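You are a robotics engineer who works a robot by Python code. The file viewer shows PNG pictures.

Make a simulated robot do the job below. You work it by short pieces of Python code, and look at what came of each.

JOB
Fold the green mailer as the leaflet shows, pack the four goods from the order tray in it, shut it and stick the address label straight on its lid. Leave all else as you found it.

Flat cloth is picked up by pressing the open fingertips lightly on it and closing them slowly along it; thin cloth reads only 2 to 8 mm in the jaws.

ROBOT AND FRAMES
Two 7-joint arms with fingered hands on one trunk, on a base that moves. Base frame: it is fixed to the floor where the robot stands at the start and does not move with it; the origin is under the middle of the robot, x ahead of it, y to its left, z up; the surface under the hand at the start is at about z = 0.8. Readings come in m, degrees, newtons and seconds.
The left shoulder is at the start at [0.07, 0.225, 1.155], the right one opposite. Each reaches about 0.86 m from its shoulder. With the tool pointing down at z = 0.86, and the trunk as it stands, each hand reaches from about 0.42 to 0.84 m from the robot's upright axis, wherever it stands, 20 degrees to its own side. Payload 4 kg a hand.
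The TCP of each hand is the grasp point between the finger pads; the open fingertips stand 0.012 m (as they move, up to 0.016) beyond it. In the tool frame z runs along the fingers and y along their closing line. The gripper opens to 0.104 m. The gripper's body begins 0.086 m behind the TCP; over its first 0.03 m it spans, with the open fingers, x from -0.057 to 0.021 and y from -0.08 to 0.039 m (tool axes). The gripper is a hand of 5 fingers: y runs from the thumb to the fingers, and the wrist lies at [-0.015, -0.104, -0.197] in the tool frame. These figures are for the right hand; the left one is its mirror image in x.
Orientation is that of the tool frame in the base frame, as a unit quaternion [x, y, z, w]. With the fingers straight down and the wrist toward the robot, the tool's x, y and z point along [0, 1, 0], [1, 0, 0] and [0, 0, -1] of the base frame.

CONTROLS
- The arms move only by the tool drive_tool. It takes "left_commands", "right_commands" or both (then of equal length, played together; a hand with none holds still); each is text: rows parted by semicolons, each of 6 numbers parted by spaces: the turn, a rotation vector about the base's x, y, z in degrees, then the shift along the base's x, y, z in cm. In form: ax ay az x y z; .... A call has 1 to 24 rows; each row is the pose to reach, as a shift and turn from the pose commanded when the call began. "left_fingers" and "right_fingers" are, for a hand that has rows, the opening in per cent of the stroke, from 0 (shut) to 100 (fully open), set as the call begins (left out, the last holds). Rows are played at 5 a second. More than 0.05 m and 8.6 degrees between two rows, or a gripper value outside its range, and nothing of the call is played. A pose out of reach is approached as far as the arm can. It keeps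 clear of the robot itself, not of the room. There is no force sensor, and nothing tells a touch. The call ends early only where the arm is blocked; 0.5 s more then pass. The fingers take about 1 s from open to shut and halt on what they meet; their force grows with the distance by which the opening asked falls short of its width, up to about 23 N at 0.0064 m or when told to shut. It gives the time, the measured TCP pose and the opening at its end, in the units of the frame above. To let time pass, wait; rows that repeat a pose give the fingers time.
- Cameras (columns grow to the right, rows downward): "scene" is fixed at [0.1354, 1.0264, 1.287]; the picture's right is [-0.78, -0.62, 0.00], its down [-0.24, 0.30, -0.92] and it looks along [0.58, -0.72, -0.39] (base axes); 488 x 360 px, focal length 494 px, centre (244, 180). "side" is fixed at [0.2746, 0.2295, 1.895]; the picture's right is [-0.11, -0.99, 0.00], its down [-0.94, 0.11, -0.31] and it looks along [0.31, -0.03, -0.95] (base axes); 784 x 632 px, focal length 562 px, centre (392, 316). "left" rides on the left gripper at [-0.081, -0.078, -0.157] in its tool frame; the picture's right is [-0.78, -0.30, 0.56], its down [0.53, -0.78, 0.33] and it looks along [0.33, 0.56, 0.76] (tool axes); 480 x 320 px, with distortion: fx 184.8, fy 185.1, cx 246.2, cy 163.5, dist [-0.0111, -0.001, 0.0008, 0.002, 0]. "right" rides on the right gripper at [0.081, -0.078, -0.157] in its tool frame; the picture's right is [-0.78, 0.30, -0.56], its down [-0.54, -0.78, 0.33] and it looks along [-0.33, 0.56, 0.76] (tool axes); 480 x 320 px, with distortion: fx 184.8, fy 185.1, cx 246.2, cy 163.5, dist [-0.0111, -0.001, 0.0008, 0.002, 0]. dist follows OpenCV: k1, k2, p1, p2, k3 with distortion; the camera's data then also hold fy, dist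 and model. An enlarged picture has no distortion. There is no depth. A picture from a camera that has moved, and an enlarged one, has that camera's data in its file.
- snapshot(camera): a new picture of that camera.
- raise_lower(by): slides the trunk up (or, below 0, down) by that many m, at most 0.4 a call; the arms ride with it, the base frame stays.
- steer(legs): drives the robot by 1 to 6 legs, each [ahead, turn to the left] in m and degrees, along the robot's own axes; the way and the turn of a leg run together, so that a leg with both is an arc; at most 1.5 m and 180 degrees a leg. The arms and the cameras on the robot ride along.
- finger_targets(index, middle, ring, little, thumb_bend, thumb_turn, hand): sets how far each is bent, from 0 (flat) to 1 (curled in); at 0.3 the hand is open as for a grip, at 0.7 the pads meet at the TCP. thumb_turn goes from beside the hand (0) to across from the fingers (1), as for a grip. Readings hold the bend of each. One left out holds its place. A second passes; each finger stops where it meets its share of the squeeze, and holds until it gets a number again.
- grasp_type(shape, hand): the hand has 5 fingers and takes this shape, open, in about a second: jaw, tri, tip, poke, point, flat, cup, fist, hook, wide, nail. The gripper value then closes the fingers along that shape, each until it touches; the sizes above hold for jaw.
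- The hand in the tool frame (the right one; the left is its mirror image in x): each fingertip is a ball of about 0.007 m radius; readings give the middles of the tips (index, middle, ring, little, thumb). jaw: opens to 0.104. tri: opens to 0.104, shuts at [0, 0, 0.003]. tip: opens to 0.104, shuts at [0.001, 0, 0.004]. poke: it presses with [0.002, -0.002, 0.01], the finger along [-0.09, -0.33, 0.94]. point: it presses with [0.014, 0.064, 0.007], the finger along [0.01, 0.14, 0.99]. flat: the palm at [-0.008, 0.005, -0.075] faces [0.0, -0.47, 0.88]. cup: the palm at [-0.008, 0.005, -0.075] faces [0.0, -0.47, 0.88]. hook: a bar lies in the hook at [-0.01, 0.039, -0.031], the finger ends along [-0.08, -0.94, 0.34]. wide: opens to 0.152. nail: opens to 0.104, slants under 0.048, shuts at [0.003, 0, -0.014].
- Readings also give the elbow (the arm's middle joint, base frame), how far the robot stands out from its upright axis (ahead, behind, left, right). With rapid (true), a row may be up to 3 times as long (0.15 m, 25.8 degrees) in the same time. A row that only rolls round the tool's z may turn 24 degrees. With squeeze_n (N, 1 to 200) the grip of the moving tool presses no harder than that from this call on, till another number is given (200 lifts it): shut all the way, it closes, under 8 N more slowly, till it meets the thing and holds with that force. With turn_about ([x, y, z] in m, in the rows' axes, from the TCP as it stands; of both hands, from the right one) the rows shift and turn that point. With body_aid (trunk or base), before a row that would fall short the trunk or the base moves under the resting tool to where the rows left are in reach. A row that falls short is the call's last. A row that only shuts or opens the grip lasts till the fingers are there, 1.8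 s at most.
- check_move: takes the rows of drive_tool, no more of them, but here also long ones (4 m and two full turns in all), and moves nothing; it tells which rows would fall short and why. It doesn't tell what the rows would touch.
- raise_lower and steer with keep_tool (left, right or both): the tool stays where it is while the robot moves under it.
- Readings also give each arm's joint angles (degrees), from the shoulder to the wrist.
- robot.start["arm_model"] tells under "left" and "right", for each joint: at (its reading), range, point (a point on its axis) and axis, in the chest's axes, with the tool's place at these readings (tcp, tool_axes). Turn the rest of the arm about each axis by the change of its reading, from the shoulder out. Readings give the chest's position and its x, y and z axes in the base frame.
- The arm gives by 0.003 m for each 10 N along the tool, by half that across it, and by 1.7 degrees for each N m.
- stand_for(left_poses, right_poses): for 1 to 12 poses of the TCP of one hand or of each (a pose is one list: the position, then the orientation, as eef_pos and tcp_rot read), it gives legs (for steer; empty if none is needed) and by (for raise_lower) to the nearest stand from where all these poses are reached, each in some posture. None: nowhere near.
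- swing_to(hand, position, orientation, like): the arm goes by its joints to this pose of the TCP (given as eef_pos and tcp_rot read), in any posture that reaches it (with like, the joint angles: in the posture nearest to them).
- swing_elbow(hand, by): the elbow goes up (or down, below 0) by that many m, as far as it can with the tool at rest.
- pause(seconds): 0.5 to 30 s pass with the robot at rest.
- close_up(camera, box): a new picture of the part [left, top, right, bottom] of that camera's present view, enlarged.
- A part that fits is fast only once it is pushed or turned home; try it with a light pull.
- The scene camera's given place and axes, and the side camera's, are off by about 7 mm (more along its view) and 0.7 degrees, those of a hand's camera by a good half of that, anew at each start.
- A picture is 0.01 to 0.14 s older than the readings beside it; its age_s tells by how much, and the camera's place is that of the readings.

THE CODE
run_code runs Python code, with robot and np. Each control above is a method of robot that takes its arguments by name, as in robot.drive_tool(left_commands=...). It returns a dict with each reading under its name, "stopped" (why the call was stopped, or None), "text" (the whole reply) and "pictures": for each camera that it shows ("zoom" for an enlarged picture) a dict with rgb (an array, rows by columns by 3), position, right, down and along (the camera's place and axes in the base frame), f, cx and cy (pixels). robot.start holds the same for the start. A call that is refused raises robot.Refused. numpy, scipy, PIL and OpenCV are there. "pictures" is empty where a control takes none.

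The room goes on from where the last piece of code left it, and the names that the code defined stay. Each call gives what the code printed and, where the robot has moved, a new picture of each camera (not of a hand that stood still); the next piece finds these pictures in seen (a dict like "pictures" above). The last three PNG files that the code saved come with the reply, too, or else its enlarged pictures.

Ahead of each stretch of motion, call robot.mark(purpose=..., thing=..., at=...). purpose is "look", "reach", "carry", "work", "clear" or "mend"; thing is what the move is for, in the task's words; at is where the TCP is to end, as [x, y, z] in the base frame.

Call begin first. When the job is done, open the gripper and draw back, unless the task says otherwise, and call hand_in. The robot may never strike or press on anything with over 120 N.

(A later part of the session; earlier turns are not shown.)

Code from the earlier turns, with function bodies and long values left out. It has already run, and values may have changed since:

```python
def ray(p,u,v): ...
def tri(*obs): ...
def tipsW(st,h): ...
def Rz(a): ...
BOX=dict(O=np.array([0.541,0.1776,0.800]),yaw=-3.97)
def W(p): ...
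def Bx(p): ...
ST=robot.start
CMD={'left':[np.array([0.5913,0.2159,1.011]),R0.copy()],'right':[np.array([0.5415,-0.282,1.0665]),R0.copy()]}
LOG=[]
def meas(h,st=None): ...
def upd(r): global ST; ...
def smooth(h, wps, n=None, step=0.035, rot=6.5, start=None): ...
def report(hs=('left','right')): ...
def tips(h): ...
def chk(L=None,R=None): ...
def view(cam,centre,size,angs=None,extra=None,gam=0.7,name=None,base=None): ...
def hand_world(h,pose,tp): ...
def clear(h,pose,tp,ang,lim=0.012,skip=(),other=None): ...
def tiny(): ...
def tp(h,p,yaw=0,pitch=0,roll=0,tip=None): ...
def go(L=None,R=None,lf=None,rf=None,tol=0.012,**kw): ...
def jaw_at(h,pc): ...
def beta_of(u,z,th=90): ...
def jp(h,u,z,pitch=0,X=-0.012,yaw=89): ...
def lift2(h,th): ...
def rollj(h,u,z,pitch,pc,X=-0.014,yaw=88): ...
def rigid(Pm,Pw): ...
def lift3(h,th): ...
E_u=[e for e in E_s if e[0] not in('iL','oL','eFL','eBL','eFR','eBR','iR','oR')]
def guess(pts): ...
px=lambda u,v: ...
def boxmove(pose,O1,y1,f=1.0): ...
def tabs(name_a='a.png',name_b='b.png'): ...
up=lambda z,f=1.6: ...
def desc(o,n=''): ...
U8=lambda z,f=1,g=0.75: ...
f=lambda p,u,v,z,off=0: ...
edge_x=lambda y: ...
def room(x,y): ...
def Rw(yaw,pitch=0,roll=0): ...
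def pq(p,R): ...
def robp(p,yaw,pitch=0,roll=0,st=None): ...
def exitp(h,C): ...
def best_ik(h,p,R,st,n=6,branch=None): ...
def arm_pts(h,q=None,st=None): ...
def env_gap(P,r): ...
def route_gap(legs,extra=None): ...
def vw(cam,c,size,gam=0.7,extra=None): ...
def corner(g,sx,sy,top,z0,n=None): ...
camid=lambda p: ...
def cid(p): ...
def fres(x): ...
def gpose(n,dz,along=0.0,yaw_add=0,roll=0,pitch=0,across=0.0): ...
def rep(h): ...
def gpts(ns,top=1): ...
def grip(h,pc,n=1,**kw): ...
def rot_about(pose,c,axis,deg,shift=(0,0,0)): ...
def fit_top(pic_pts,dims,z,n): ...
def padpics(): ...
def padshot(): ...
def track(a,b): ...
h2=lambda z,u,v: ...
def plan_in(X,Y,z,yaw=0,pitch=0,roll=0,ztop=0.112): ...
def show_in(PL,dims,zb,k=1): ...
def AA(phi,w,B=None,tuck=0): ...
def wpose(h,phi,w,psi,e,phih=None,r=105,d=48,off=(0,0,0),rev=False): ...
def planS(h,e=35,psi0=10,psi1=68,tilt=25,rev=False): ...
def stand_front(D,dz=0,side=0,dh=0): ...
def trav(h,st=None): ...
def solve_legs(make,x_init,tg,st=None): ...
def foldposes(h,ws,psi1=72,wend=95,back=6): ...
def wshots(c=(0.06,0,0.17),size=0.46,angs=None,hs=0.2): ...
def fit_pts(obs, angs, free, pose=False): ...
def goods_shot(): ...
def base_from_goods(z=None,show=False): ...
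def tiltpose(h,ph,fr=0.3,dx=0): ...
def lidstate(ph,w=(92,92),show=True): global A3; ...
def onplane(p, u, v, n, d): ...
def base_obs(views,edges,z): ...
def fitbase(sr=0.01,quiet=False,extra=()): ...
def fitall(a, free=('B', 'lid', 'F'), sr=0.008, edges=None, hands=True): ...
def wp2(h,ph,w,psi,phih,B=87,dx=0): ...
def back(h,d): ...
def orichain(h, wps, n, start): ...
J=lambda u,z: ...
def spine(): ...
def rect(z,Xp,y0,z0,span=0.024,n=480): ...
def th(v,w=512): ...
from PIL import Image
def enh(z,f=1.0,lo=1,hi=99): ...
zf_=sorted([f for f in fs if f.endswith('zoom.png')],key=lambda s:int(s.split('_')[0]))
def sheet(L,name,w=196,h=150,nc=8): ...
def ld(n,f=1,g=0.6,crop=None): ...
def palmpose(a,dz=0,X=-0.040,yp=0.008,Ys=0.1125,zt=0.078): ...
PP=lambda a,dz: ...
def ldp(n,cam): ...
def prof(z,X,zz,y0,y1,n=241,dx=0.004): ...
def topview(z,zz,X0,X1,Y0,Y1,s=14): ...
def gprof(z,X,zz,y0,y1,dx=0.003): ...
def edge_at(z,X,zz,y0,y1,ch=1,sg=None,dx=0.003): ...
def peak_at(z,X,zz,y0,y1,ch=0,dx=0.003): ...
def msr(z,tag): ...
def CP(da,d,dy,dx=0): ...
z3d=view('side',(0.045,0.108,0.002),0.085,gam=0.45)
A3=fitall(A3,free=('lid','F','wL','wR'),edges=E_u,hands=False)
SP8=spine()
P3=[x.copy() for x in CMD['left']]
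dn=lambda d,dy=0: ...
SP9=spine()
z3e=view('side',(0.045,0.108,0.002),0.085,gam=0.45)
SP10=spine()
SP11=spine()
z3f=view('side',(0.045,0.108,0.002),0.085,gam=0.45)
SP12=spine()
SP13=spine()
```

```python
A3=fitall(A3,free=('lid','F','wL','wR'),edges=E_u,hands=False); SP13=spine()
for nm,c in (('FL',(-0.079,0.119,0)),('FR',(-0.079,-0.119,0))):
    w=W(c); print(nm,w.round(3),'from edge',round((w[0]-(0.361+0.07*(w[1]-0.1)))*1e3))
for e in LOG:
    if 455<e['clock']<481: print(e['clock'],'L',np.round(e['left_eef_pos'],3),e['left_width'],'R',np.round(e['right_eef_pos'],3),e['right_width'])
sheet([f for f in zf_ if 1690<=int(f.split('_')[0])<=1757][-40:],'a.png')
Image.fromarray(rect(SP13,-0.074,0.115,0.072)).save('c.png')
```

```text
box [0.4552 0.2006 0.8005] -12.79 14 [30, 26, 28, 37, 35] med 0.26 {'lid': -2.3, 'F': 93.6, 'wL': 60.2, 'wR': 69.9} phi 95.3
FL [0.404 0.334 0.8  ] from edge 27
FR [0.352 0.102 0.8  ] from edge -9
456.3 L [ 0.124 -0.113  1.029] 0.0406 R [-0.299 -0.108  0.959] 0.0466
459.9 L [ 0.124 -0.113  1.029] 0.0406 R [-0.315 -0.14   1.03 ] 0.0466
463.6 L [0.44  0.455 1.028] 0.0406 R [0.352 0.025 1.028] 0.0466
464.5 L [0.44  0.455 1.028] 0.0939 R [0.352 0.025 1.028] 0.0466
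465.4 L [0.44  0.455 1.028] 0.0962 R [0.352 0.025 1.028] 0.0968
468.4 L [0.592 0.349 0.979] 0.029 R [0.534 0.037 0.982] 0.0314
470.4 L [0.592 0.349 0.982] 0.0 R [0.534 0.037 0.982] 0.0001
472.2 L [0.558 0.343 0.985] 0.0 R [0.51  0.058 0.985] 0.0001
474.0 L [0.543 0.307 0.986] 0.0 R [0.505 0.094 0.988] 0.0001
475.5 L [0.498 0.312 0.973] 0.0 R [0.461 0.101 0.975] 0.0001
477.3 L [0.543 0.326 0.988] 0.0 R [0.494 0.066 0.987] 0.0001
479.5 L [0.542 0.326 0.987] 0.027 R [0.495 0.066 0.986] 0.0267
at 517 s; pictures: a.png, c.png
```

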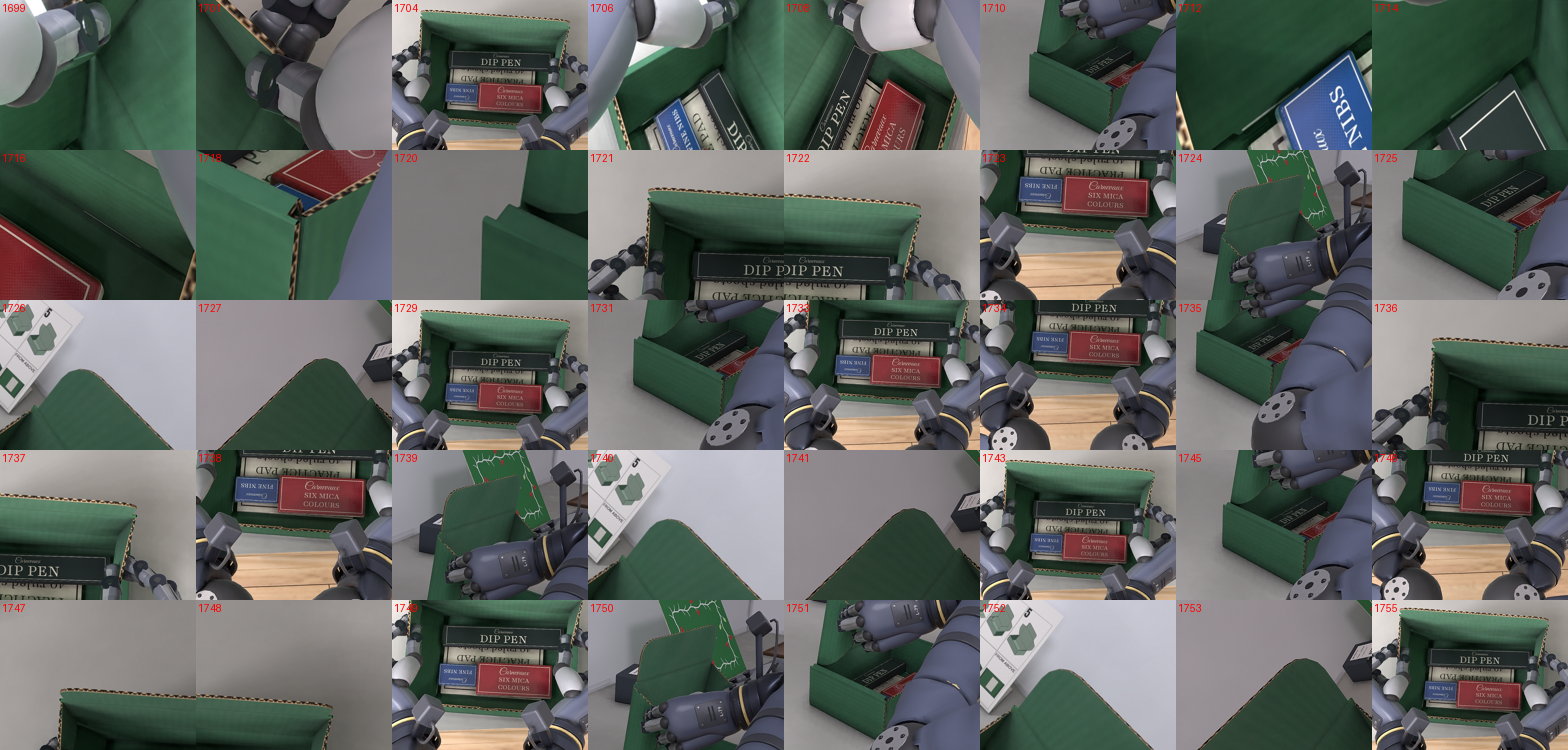

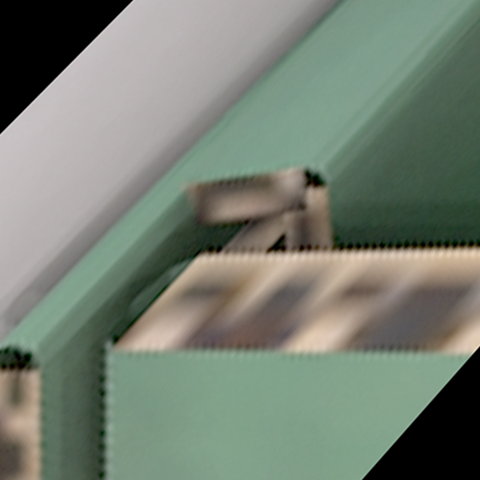

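```python
robot.mark(purpose='mend',thing='pen box in the mailer',at=W((0.038,-0.02,0.03)).round(3).tolist())
upd(robot.grasp_type(shape='poke',hand='right')); PK={'right':np.array(ST['right_fingertips'])}; print(PK['right']*1e3,ST['right_bend'],ST['right_width'])
z3=view('side',(0,0,0.03),0.30,gam=0.55,extra=[W(np.array(p)/1e3) for p in [(65,69,27),(22,69,27),(65,-109,27),(22,-109,27),(38,-20,27)]]); z1=view('right',(0.0,0.0,0.04),0.30,gam=0.55)
Image.fromarray(up(z3,1.4)).save('a.png');Image.fromarray(up(z1,2)).save('b.png')
```

```text
[[  2.6   5.    4.6]
 [ -8.4  -4.2 -44.5]
 [-25.   -7.4 -51.8]
 [-39.2  -8.5 -55. ]
 [ 10.6   1.  -38.5]] [0.67, 0.92, 0.93, 0.92, 1.0, 0.93] 0.0001
at 518 s; pictures: scene, right, side, a.png, b.png
```

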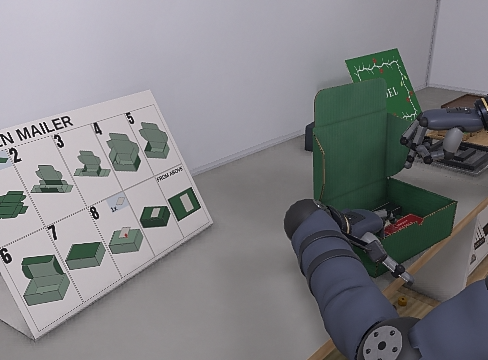

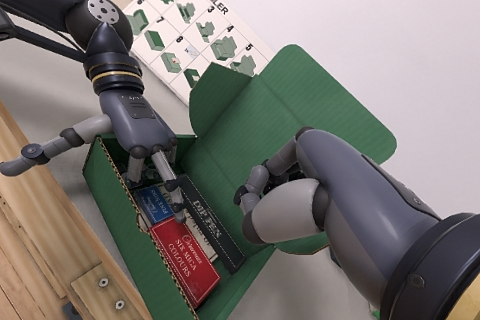

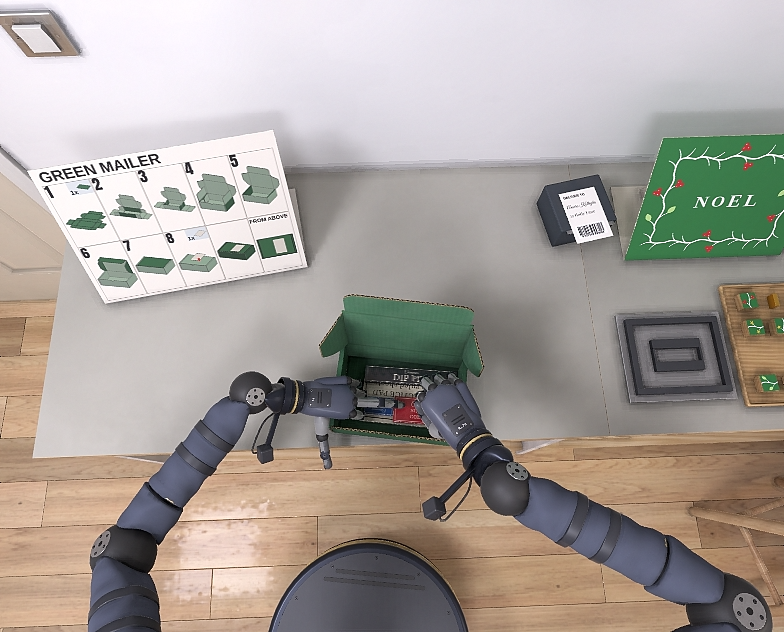

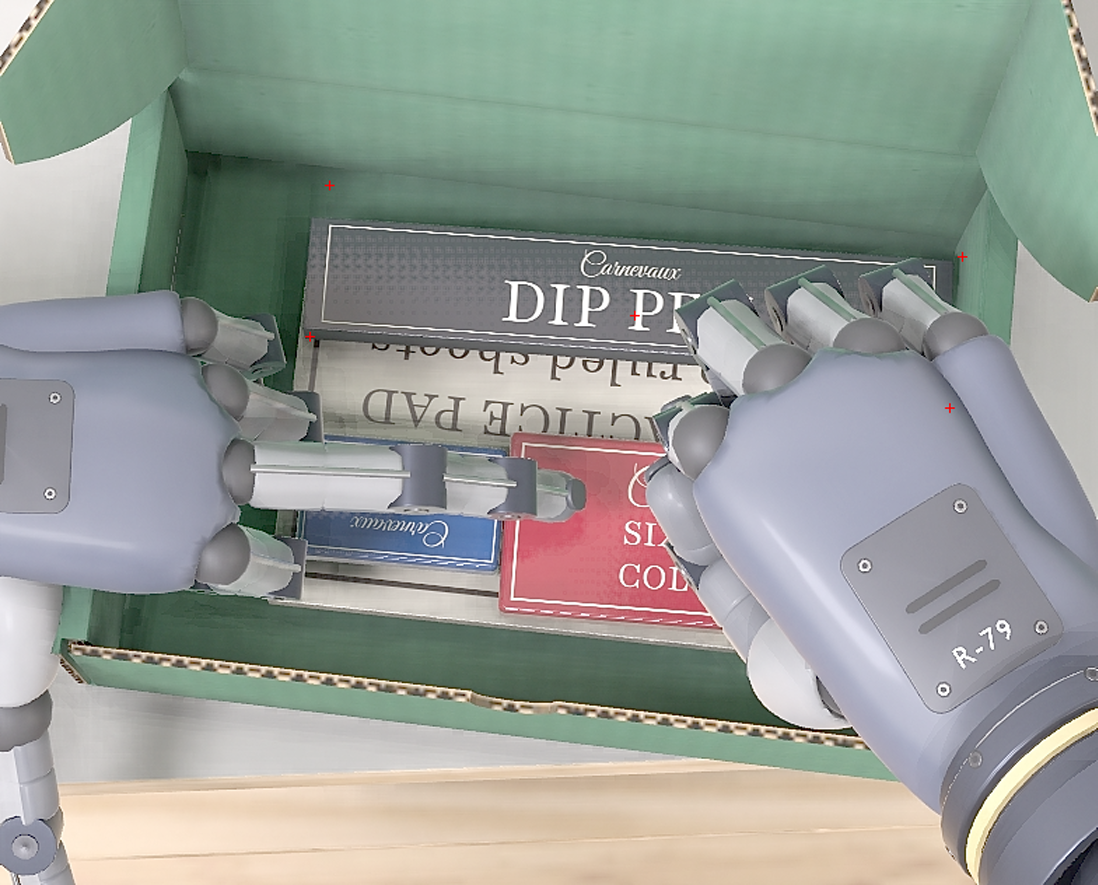

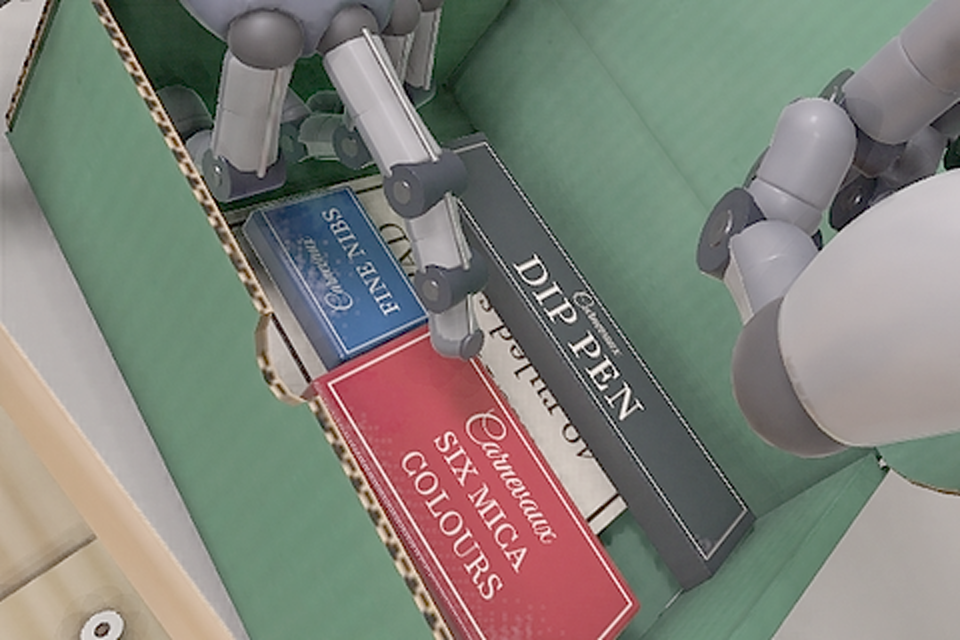

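```python
for a_,b_ in (((313,219),(480,133)),((953,260),(753,517))):
    X,e=tri((z3,a_[0]/1.4,a_[1]/1.4),h2(z1,*b_));print((Bx(X)*1e3).round(1),e)
for uv in ((305,327),(313,219),(953,260)): print((onplane(z3,uv[0]/1.4,uv[1]/1.4,np.array([0,0,1.]),0.027)*1e3).round(1))
for uv in ((710,575),(638,607),(628,513)): print((onplane(z1,uv[0]/2,uv[1]/2,np.array([0,0,1.]),0.027 if uv[0]!=628 else 0.01)*1e3).round(1))
PK['left']=PK['right']*[-1,1,1]
def pk(h,p,yaw,pitch,roll=0): return tp(h,np.array(p)/1e3,yaw,pitch,roll,tip=PK[h][0])
LH=hand_world('left',meas('left'),ST['left_fingertips'])
Rp=smooth('right',[pk('right',(20,-30,130),38,22),pk('right',(42,-24,80),38,18),pk('right',(42,-24,40),38,18)],step=0.03)
for ps in Rp+[pk('right',(42,-24,31),38,18),pk('right',(42,-8,31),38,18)]: print((Bx(ps[0])*1e3).round(0),clear('right',ps,PK['right'],A3,other=LH))
chk(R=Rp); tiny()
```

```text
[54.6 72.6 26.6] [0.0006, 0.0006]
[  64.  -106.2   25.2] [0.0007, 0.0007]
[24.2 70.4 27. ]
[54.8 72.1 27. ]
[  63.5 -106.8   27. ]
[  31.8 -107.2   27. ]
[  2.5 -97.7  27. ]
[ 31.4 -76.7  10. ]
[ -5. -39. 141.] 
[ 10. -36. 126.] 
[ 23. -34. 104.] 
[ 33. -31.  81.] 
[ 38. -30.  60.] lid/f3:10 HAND:t1/f4:39
[ 39. -30.  43.] lid/f3:7 lid/f2:12 HAND:t1/f4:32
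[ 39. -30.  34.] lid/f3:6 B/f3:7 B/f2:11 lid/f2:11 HAND:t1/f4:30
[ 39. -14.  34.] lid/f3:6 B/f3:7 B/f2:11 lid/f2:11 HAND:t1/f4:17
every row is in reach
right fingertips at the last pose, as now bent (base frame): [[0.491, 0.168, 0.842], [0.474, 0.148, 0.887], [0.475, 0.131, 0.892], [0.479, 0.117, 0.894], [0.47, 0.168, 0.882]]
at 518 s; pictures: scene, side
```

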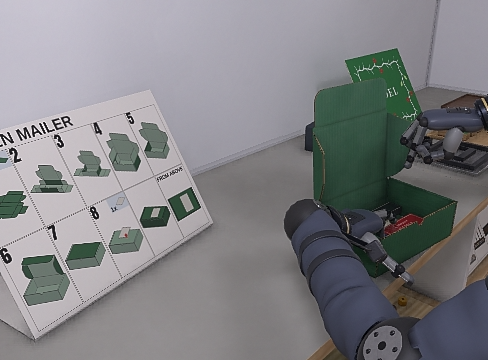

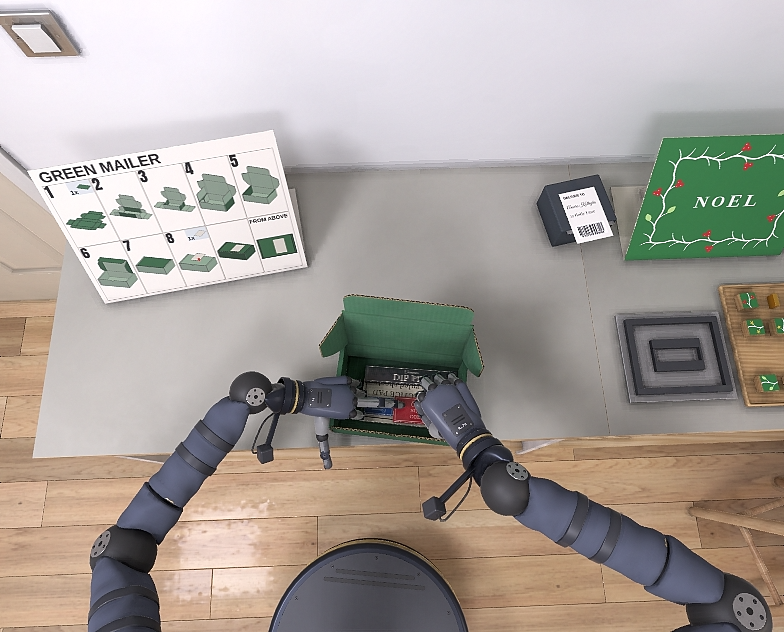

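```python
Y_,P_=28,18
Rp=smooth('right',[pk('right',(20,-30,130),32,22),pk('right',(42,-24,80),Y_,P_),pk('right',(42,-24,40),Y_,P_)],step=0.03)+[pk('right',(42,-24,33),Y_,P_),pk('right',(42,-24,29),Y_,P_)]
print(clear('right',Rp[-1],PK['right'],A3,other=LH))
go(R=Rp); report(['right']); print(tips('right')[0])
go(R=[pk('right',(42,y,29),Y_,P_) for y in (-20,-14,-8)]); report(['right']); print(tips('right')[0])
z3=view('side',(0,0,0.03),0.30,gam=0.55); z1=view('left',(0.0,0.0,0.04),0.30,gam=0.55); z2=view('scene',(0.03,-0.08,0.03),0.2,gam=0.5)
Image.fromarray(up(z3,1.4)).save('a.png');Image.fromarray(up(z2,2)).save('b.png')
```

```text
HAND:t1/f4:22
right tcp(box) [ 37.4 -28.3  35.6] err mm [-0.1  0.9  3.8] deg [ 0.3 -0.1 -0. ] w 0.0001 q [ 63  37 -85 100  21 -44  60] el [ 0.13 -0.13  1.04]
t 520.6 chest z 1.1618
[ 37.2 -26.2  32.9]
right tcp(box) [ 37.9 -12.3  34.8] err mm [0.3 0.8 3. ] deg [0.1 0.  0. ] w 0.0001 q [ 63  35 -86  99  20 -45  61] el [ 0.14 -0.11  1.03]
t 522.4 chest z 1.1622
[36.6 -9.7 31.2]
at 522 s; pictures: scene, right, side, a.png, b.png
```

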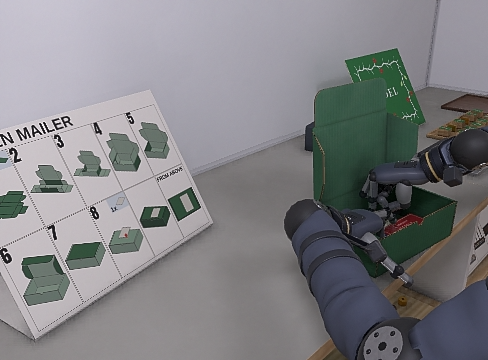

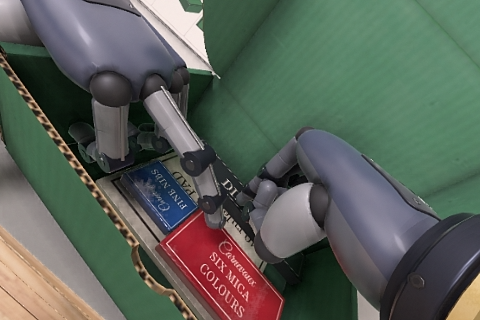

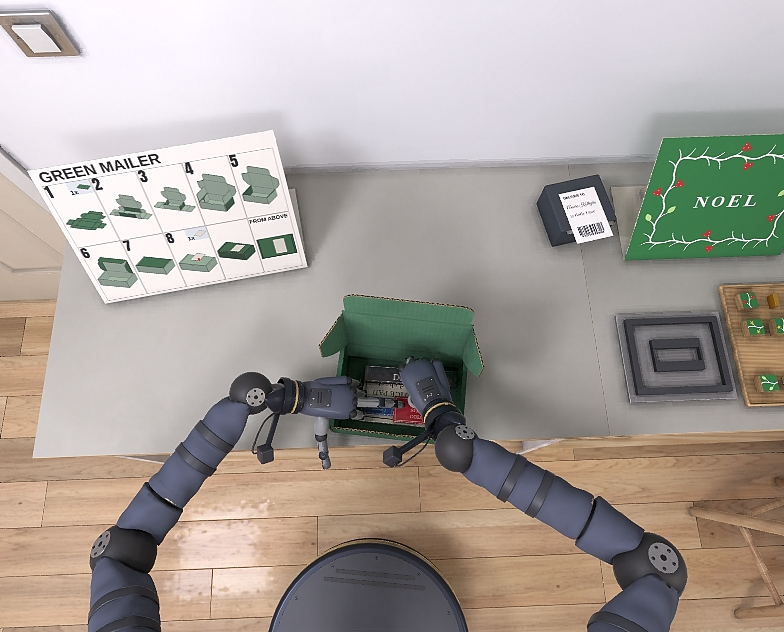

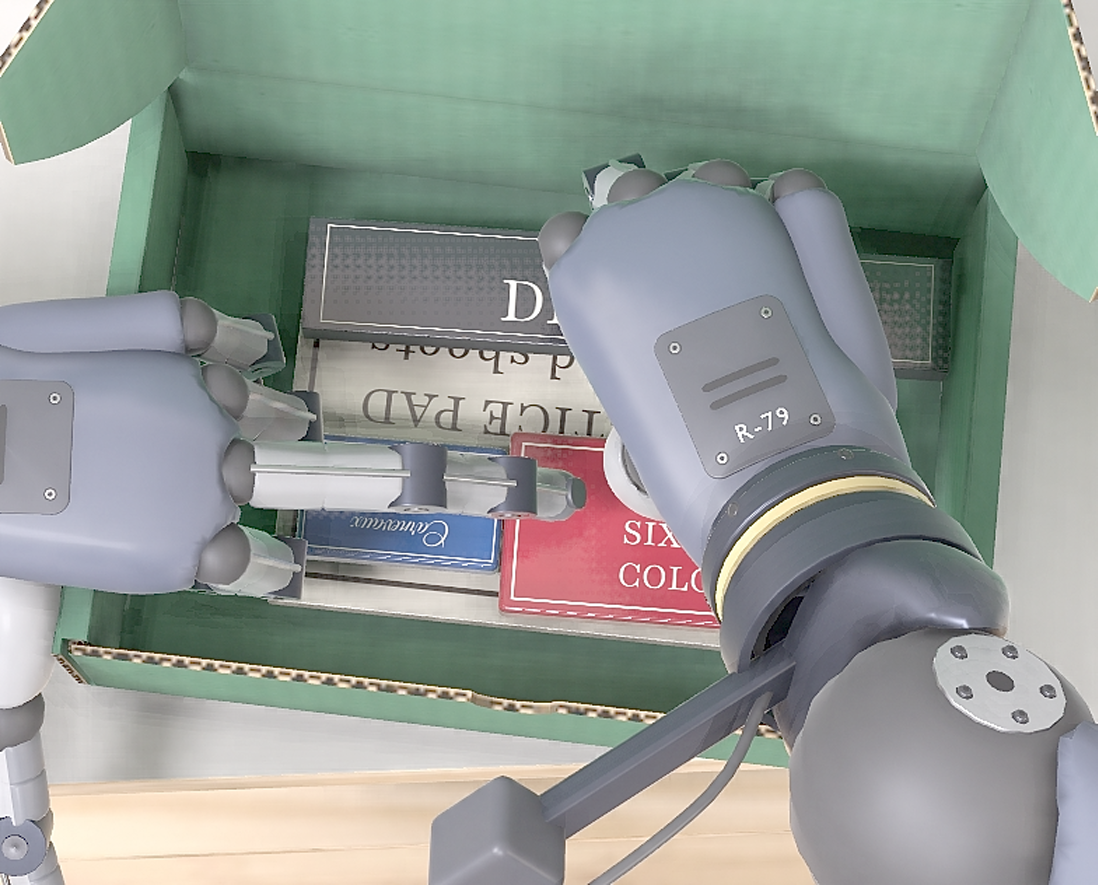

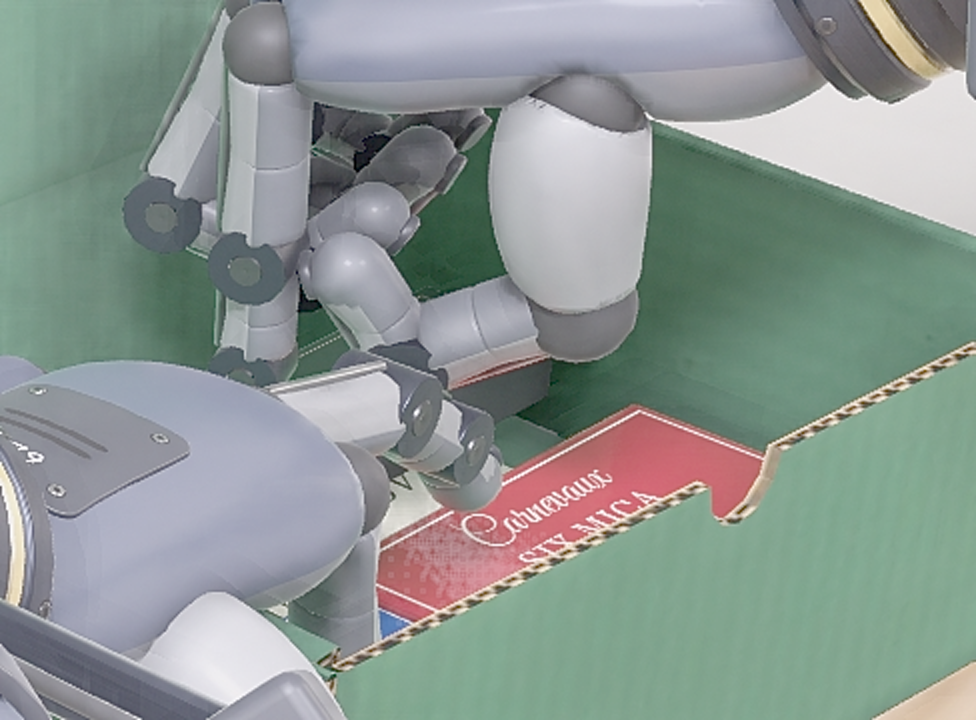

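```python
print(np.array(ST['right_fingertips'])*1e3,ST['right_bend'],[np.round(np.array(e['right_fingertips'][0])*1e3,1).tolist() for e in LOG[-3:]])
t=tipsW(ST,'right')[0]
z1=view('right',Bx(t),0.07,gam=0.45,extra=[t,t-[0,0,0.007]]); z2=view('scene',Bx(t),0.09,gam=0.45,extra=[t,t-[0,0,0.007]]); z4=view('left',Bx(t),0.09,gam=0.45,extra=[t])
Image.fromarray(up(z1,2)).save('a.png');Image.fromarray(up(z2,2)).save('b.png')
```

```text
[[  2.9  -1.    3.5]
 [ -9.   -4.2 -46.3]
 [-24.1  -7.  -54.6]
 [-37.   -8.7 -61.8]
 [  5.8  -4.2 -40.7]] [0.71, 0.93, 0.95, 0.96, 1.0, 1.0] [[2.6, 5.0, 4.6], [2.0, -0.1, 2.8], [2.9, -1.0, 3.5]]
at 522 s; pictures: a.png, b.png
```

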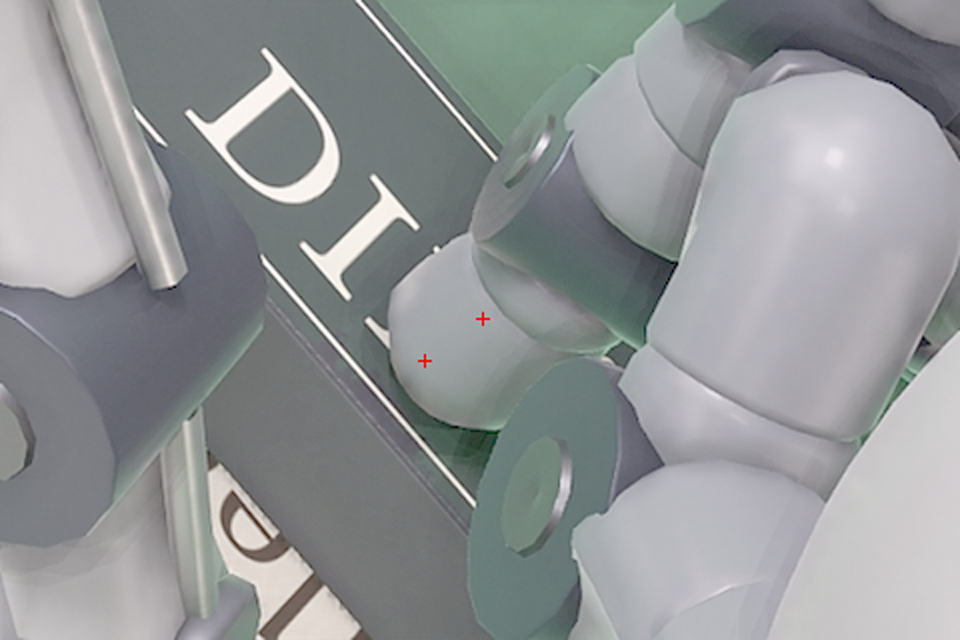

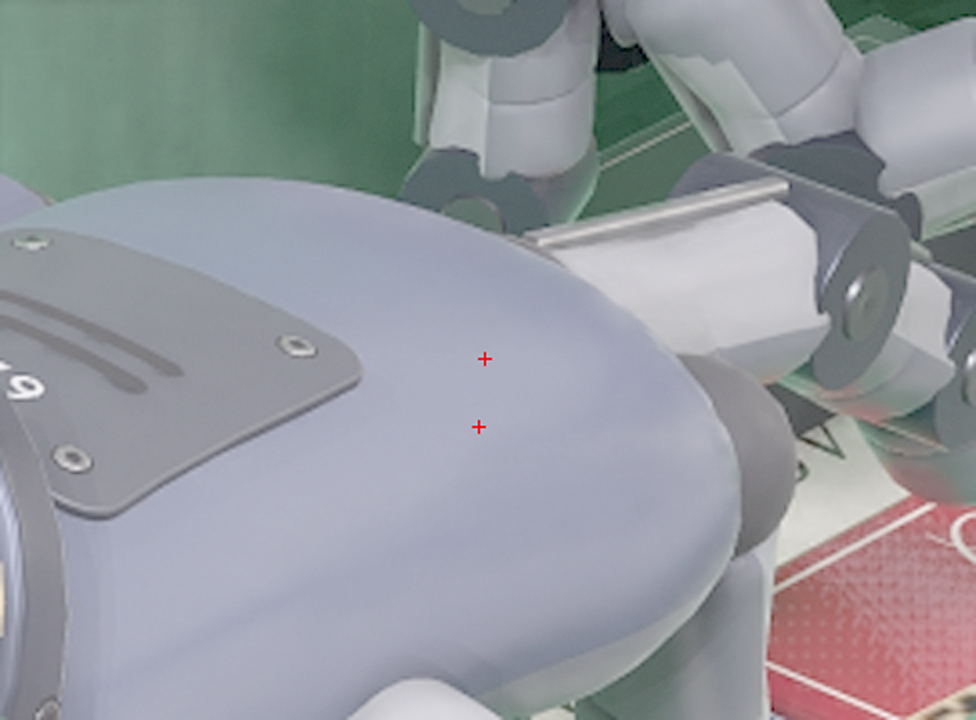

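```python
zz=view('side',(0.04,0.01,0.026),0.085,gam=0.55); Image.fromarray(up(zz,1)).save('a.png')
for a_,b_ in (((507,281),(265,48)),((503,320),(187,112))):
    X,e=tri((z3,a_[0]/1.4,a_[1]/1.4),h2(z1,*b_));print((Bx(X)*1e3).round(1),e)
o,d=ray(z1,478/2,340/2); t=tipsW(ST,'right')[0]; c=o+d*((t-o)@d); print('ball',(Bx(c)*1e3).round(1),'r',90/2/z1['f']*np.linalg.norm(c-o)*1e3)
for e in LOG[-3:]: print(e['right_eef_pos'])
```

```text
[43.9 16.2 24.9] [0.0, 0.0]
[32.9 15.9 24.9] [0.0002, 0.0002]
ball [ 35.8 -10.7  30.3] r 6.676228803123716
[0.427, 0.165, 0.9534]
[0.4854, 0.1647, 0.8361]
[0.4894, 0.1802, 0.8353]
at 522 s; pictures: a.png
```

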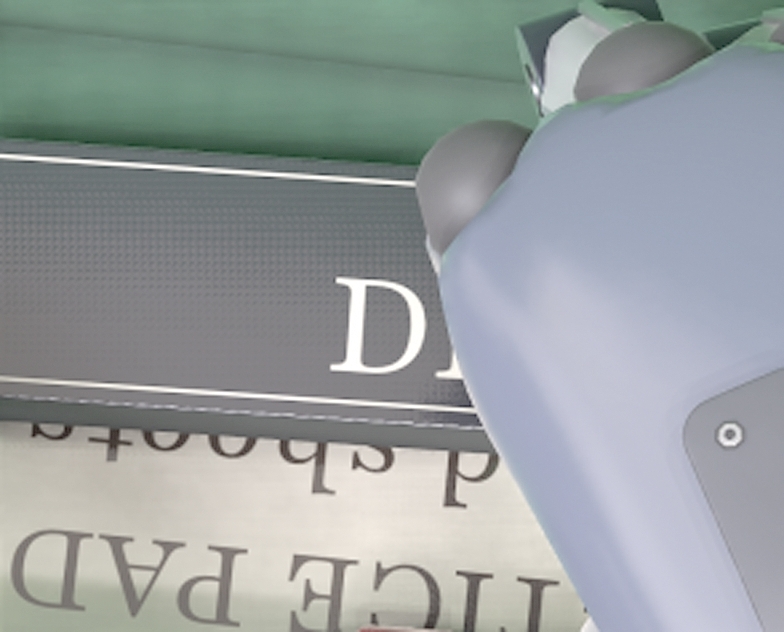

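```python
PK['right']=np.array(ST['right_fingertips']);PK['right'][0]=[0.0024,-0.0003,0.0032];PK['left']=PK['right']*[-1,1,1]
tz=Bx(CMD['right'][0]+CMD['right'][1]@PK['right'][0])*1e3; print(tz)
Rp=[pk('right',p,Y_,P_) for p in ((38,-14,33),(41,-25,34),(42,-28,29),(42,-28,24.5),(42,-25,24.5),(42,-19,24.5),(42,-12,24.5))]
go(R=Rp); report(['right']); print(tips('right')[0])
z3=view('side',(0,0,0.03),0.30,gam=0.55)
Image.fromarray(up(z3,1.4)).save('a.png')
```

```text
[ 37.2613 -10.7461  28.6937]
right tcp(box) [ 42.3 -14.6  34.6] err mm [-0.2 -0.1  7. ] deg [ 0.1 -0.4 -0.1] w 0.0001 q [ 63  34 -85  98  21 -44  60] el [ 0.14 -0.12  1.03]
t 524.3 chest z 1.1621
[ 41.  -12.7  31.7]
at 524 s; pictures: scene, right, left, side, a.png
```

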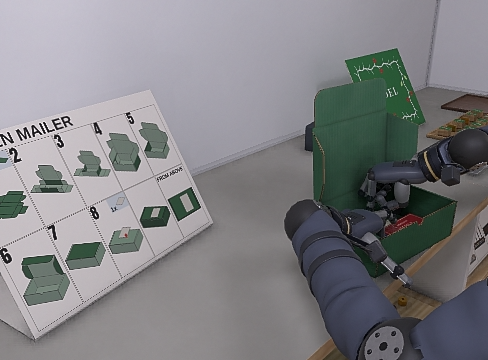

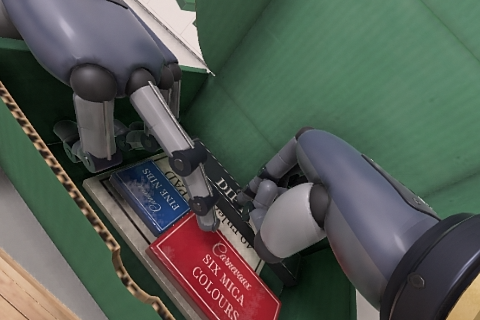

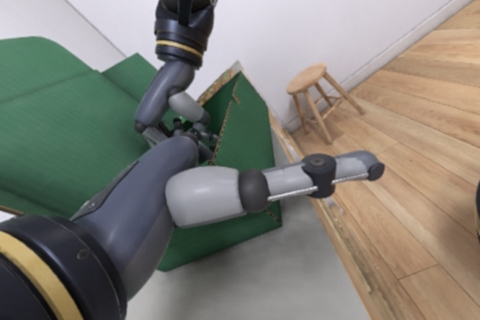

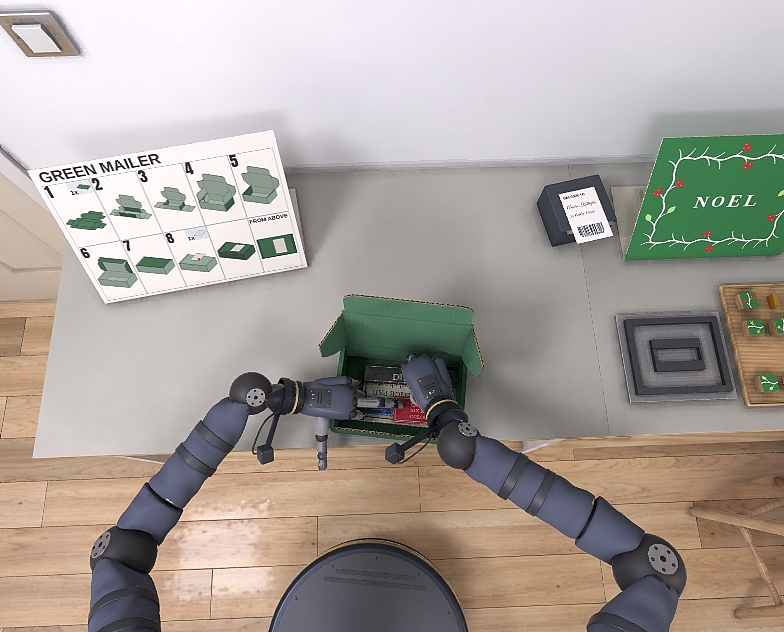

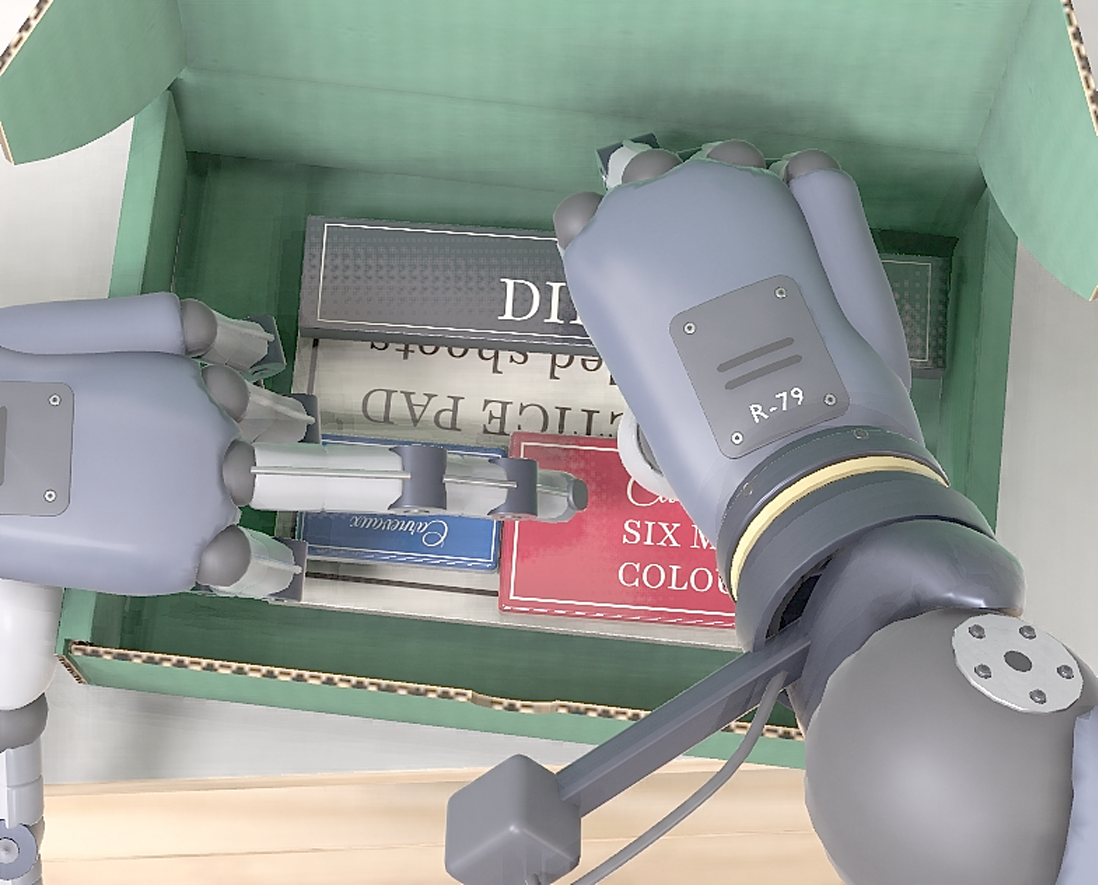

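```python
PK['right'][4]=ST['right_fingertips'][4];PK['left']=PK['right']*[-1,1,1]
LH=hand_world('left',meas('left'),ST['left_fingertips'])
for p in ((27,-22,31),(34,-14,31)): print(clear('right',pk('right',p,Y_,P_),PK['right'],A3,other=LH))
go(R=[pk('right',p,Y_,P_) for p in ((41,-13,33),(33,-19,35),(27,-22,32))]); report(['right']); t=tipsW(ST,'right')[0]; print(Bx(t)*1e3)
z1=view('right',Bx(t),0.07,gam=0.45,extra=[t,t-[0,0,0.007]]+[W((0.0287,y,0.0249)) for y in (-0.03,-0.02,-0.01,0,0.01)])
Image.fromarray(up(z1,2)).save('a.png')
```

```text
HAND:t1/f4:19
HAND:t1/f4:14
right tcp(box) [ 28.1 -23.1  35.1] err mm [ 0.9  1.1 -0. ] deg [ 0.1 -0.   0. ] w 0.0001 q [ 63  37 -86 102  20 -45  62] el [ 0.14 -0.12  1.04]
t 525.4 chest z 1.1613
[ 28.5986 -20.0683  32.9712]
at 525 s; pictures: scene, right, side, a.png
```

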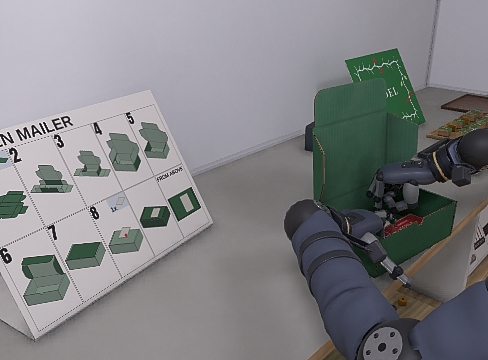

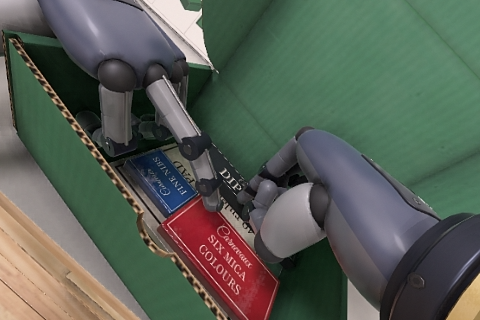

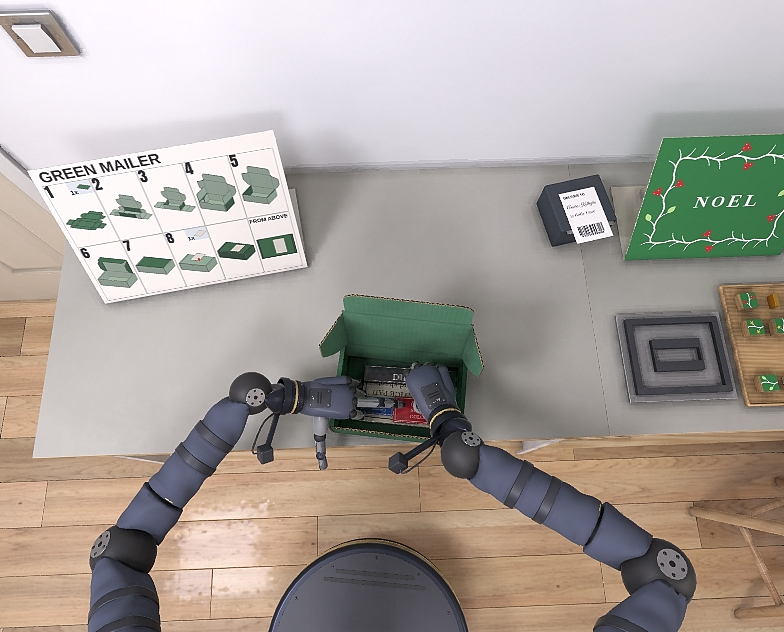

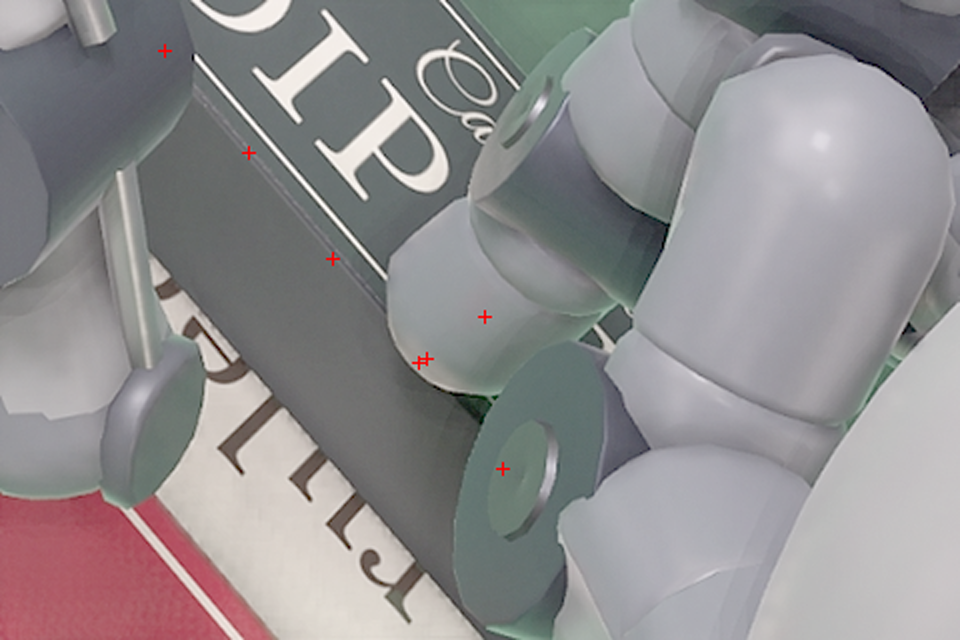

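```python
go(R=[pk('right',p,Y_,P_) for p in ((23.8,-22,31),(23.8,-22,27.5),(26,-19,27.5),(29,-15,27.5),(32,-11,27.5))]); report(['right']); t=tipsW(ST,'right')[0]; print(Bx(t)*1e3)
z3=view('side',(0,0,0.03),0.30,gam=0.55)
z1=view('right',Bx(t),0.07,gam=0.45)
Image.fromarray(up(z3,1.4)).save('a.png');Image.fromarray(up(z1,1.5)).save('b.png')
```

```text
right tcp(box) [ 33.2 -11.4  35. ] err mm [1.1 1.8 4.4] deg [ 0.3 -0.1  0.1] w 0.0001 q [ 63  35 -85 100  20 -46  62] el [ 0.14 -0.11  1.03]
t 526.9 chest z 1.1613
[32.0281 -9.6573 32.323 ]
at 527 s; pictures: scene, right, side, a.png, b.png
```

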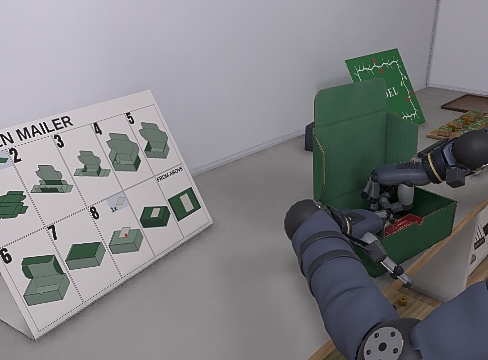

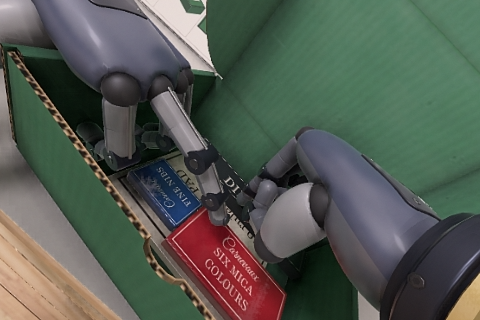

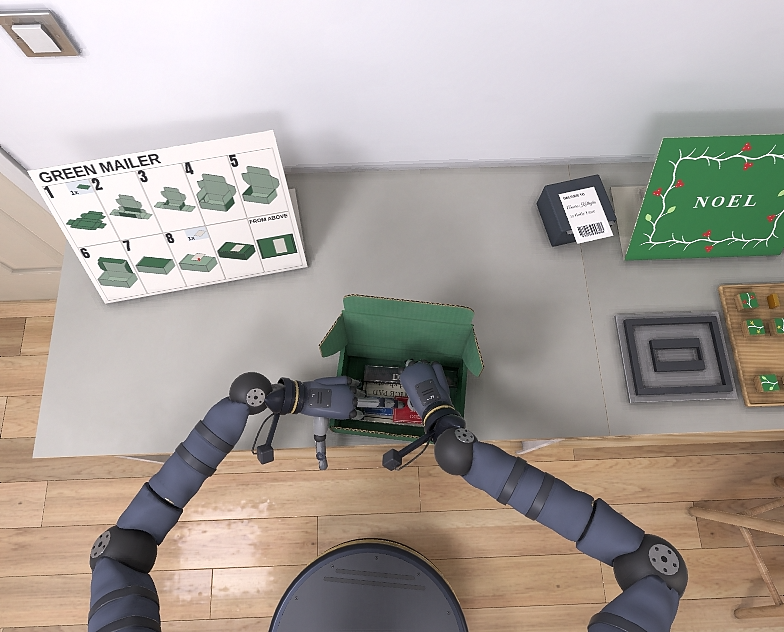

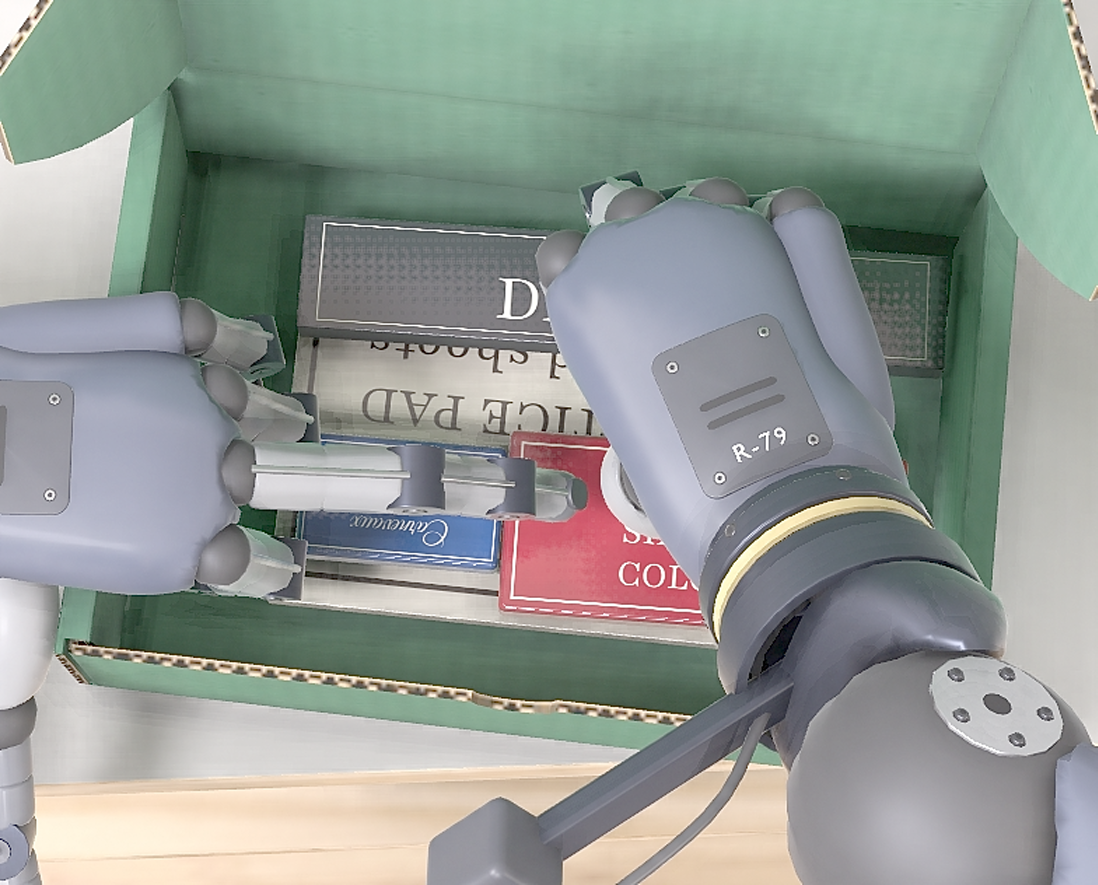

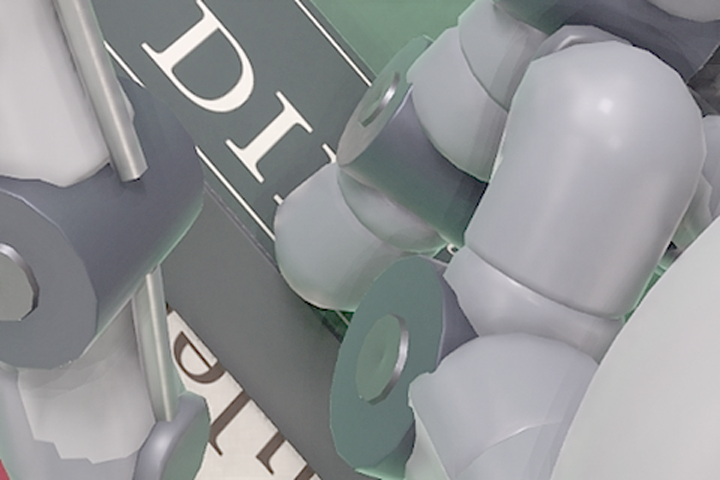

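```python
zr_=view('side',(0.04,-0.106,0.015),0.085,gam=0.45)
Image.fromarray(np.hstack([topview(zr_,0.002,0.0,0.08,-0.135,-0.090,s=16),topview(zr_,0.0249,0.0,0.08,-0.135,-0.090,s=16)])).save('a.png'); Image.fromarray(enh(zr_,1.2,1,80)).save('b.png')
```

```text
at 527 s; pictures: a.png, b.png
```

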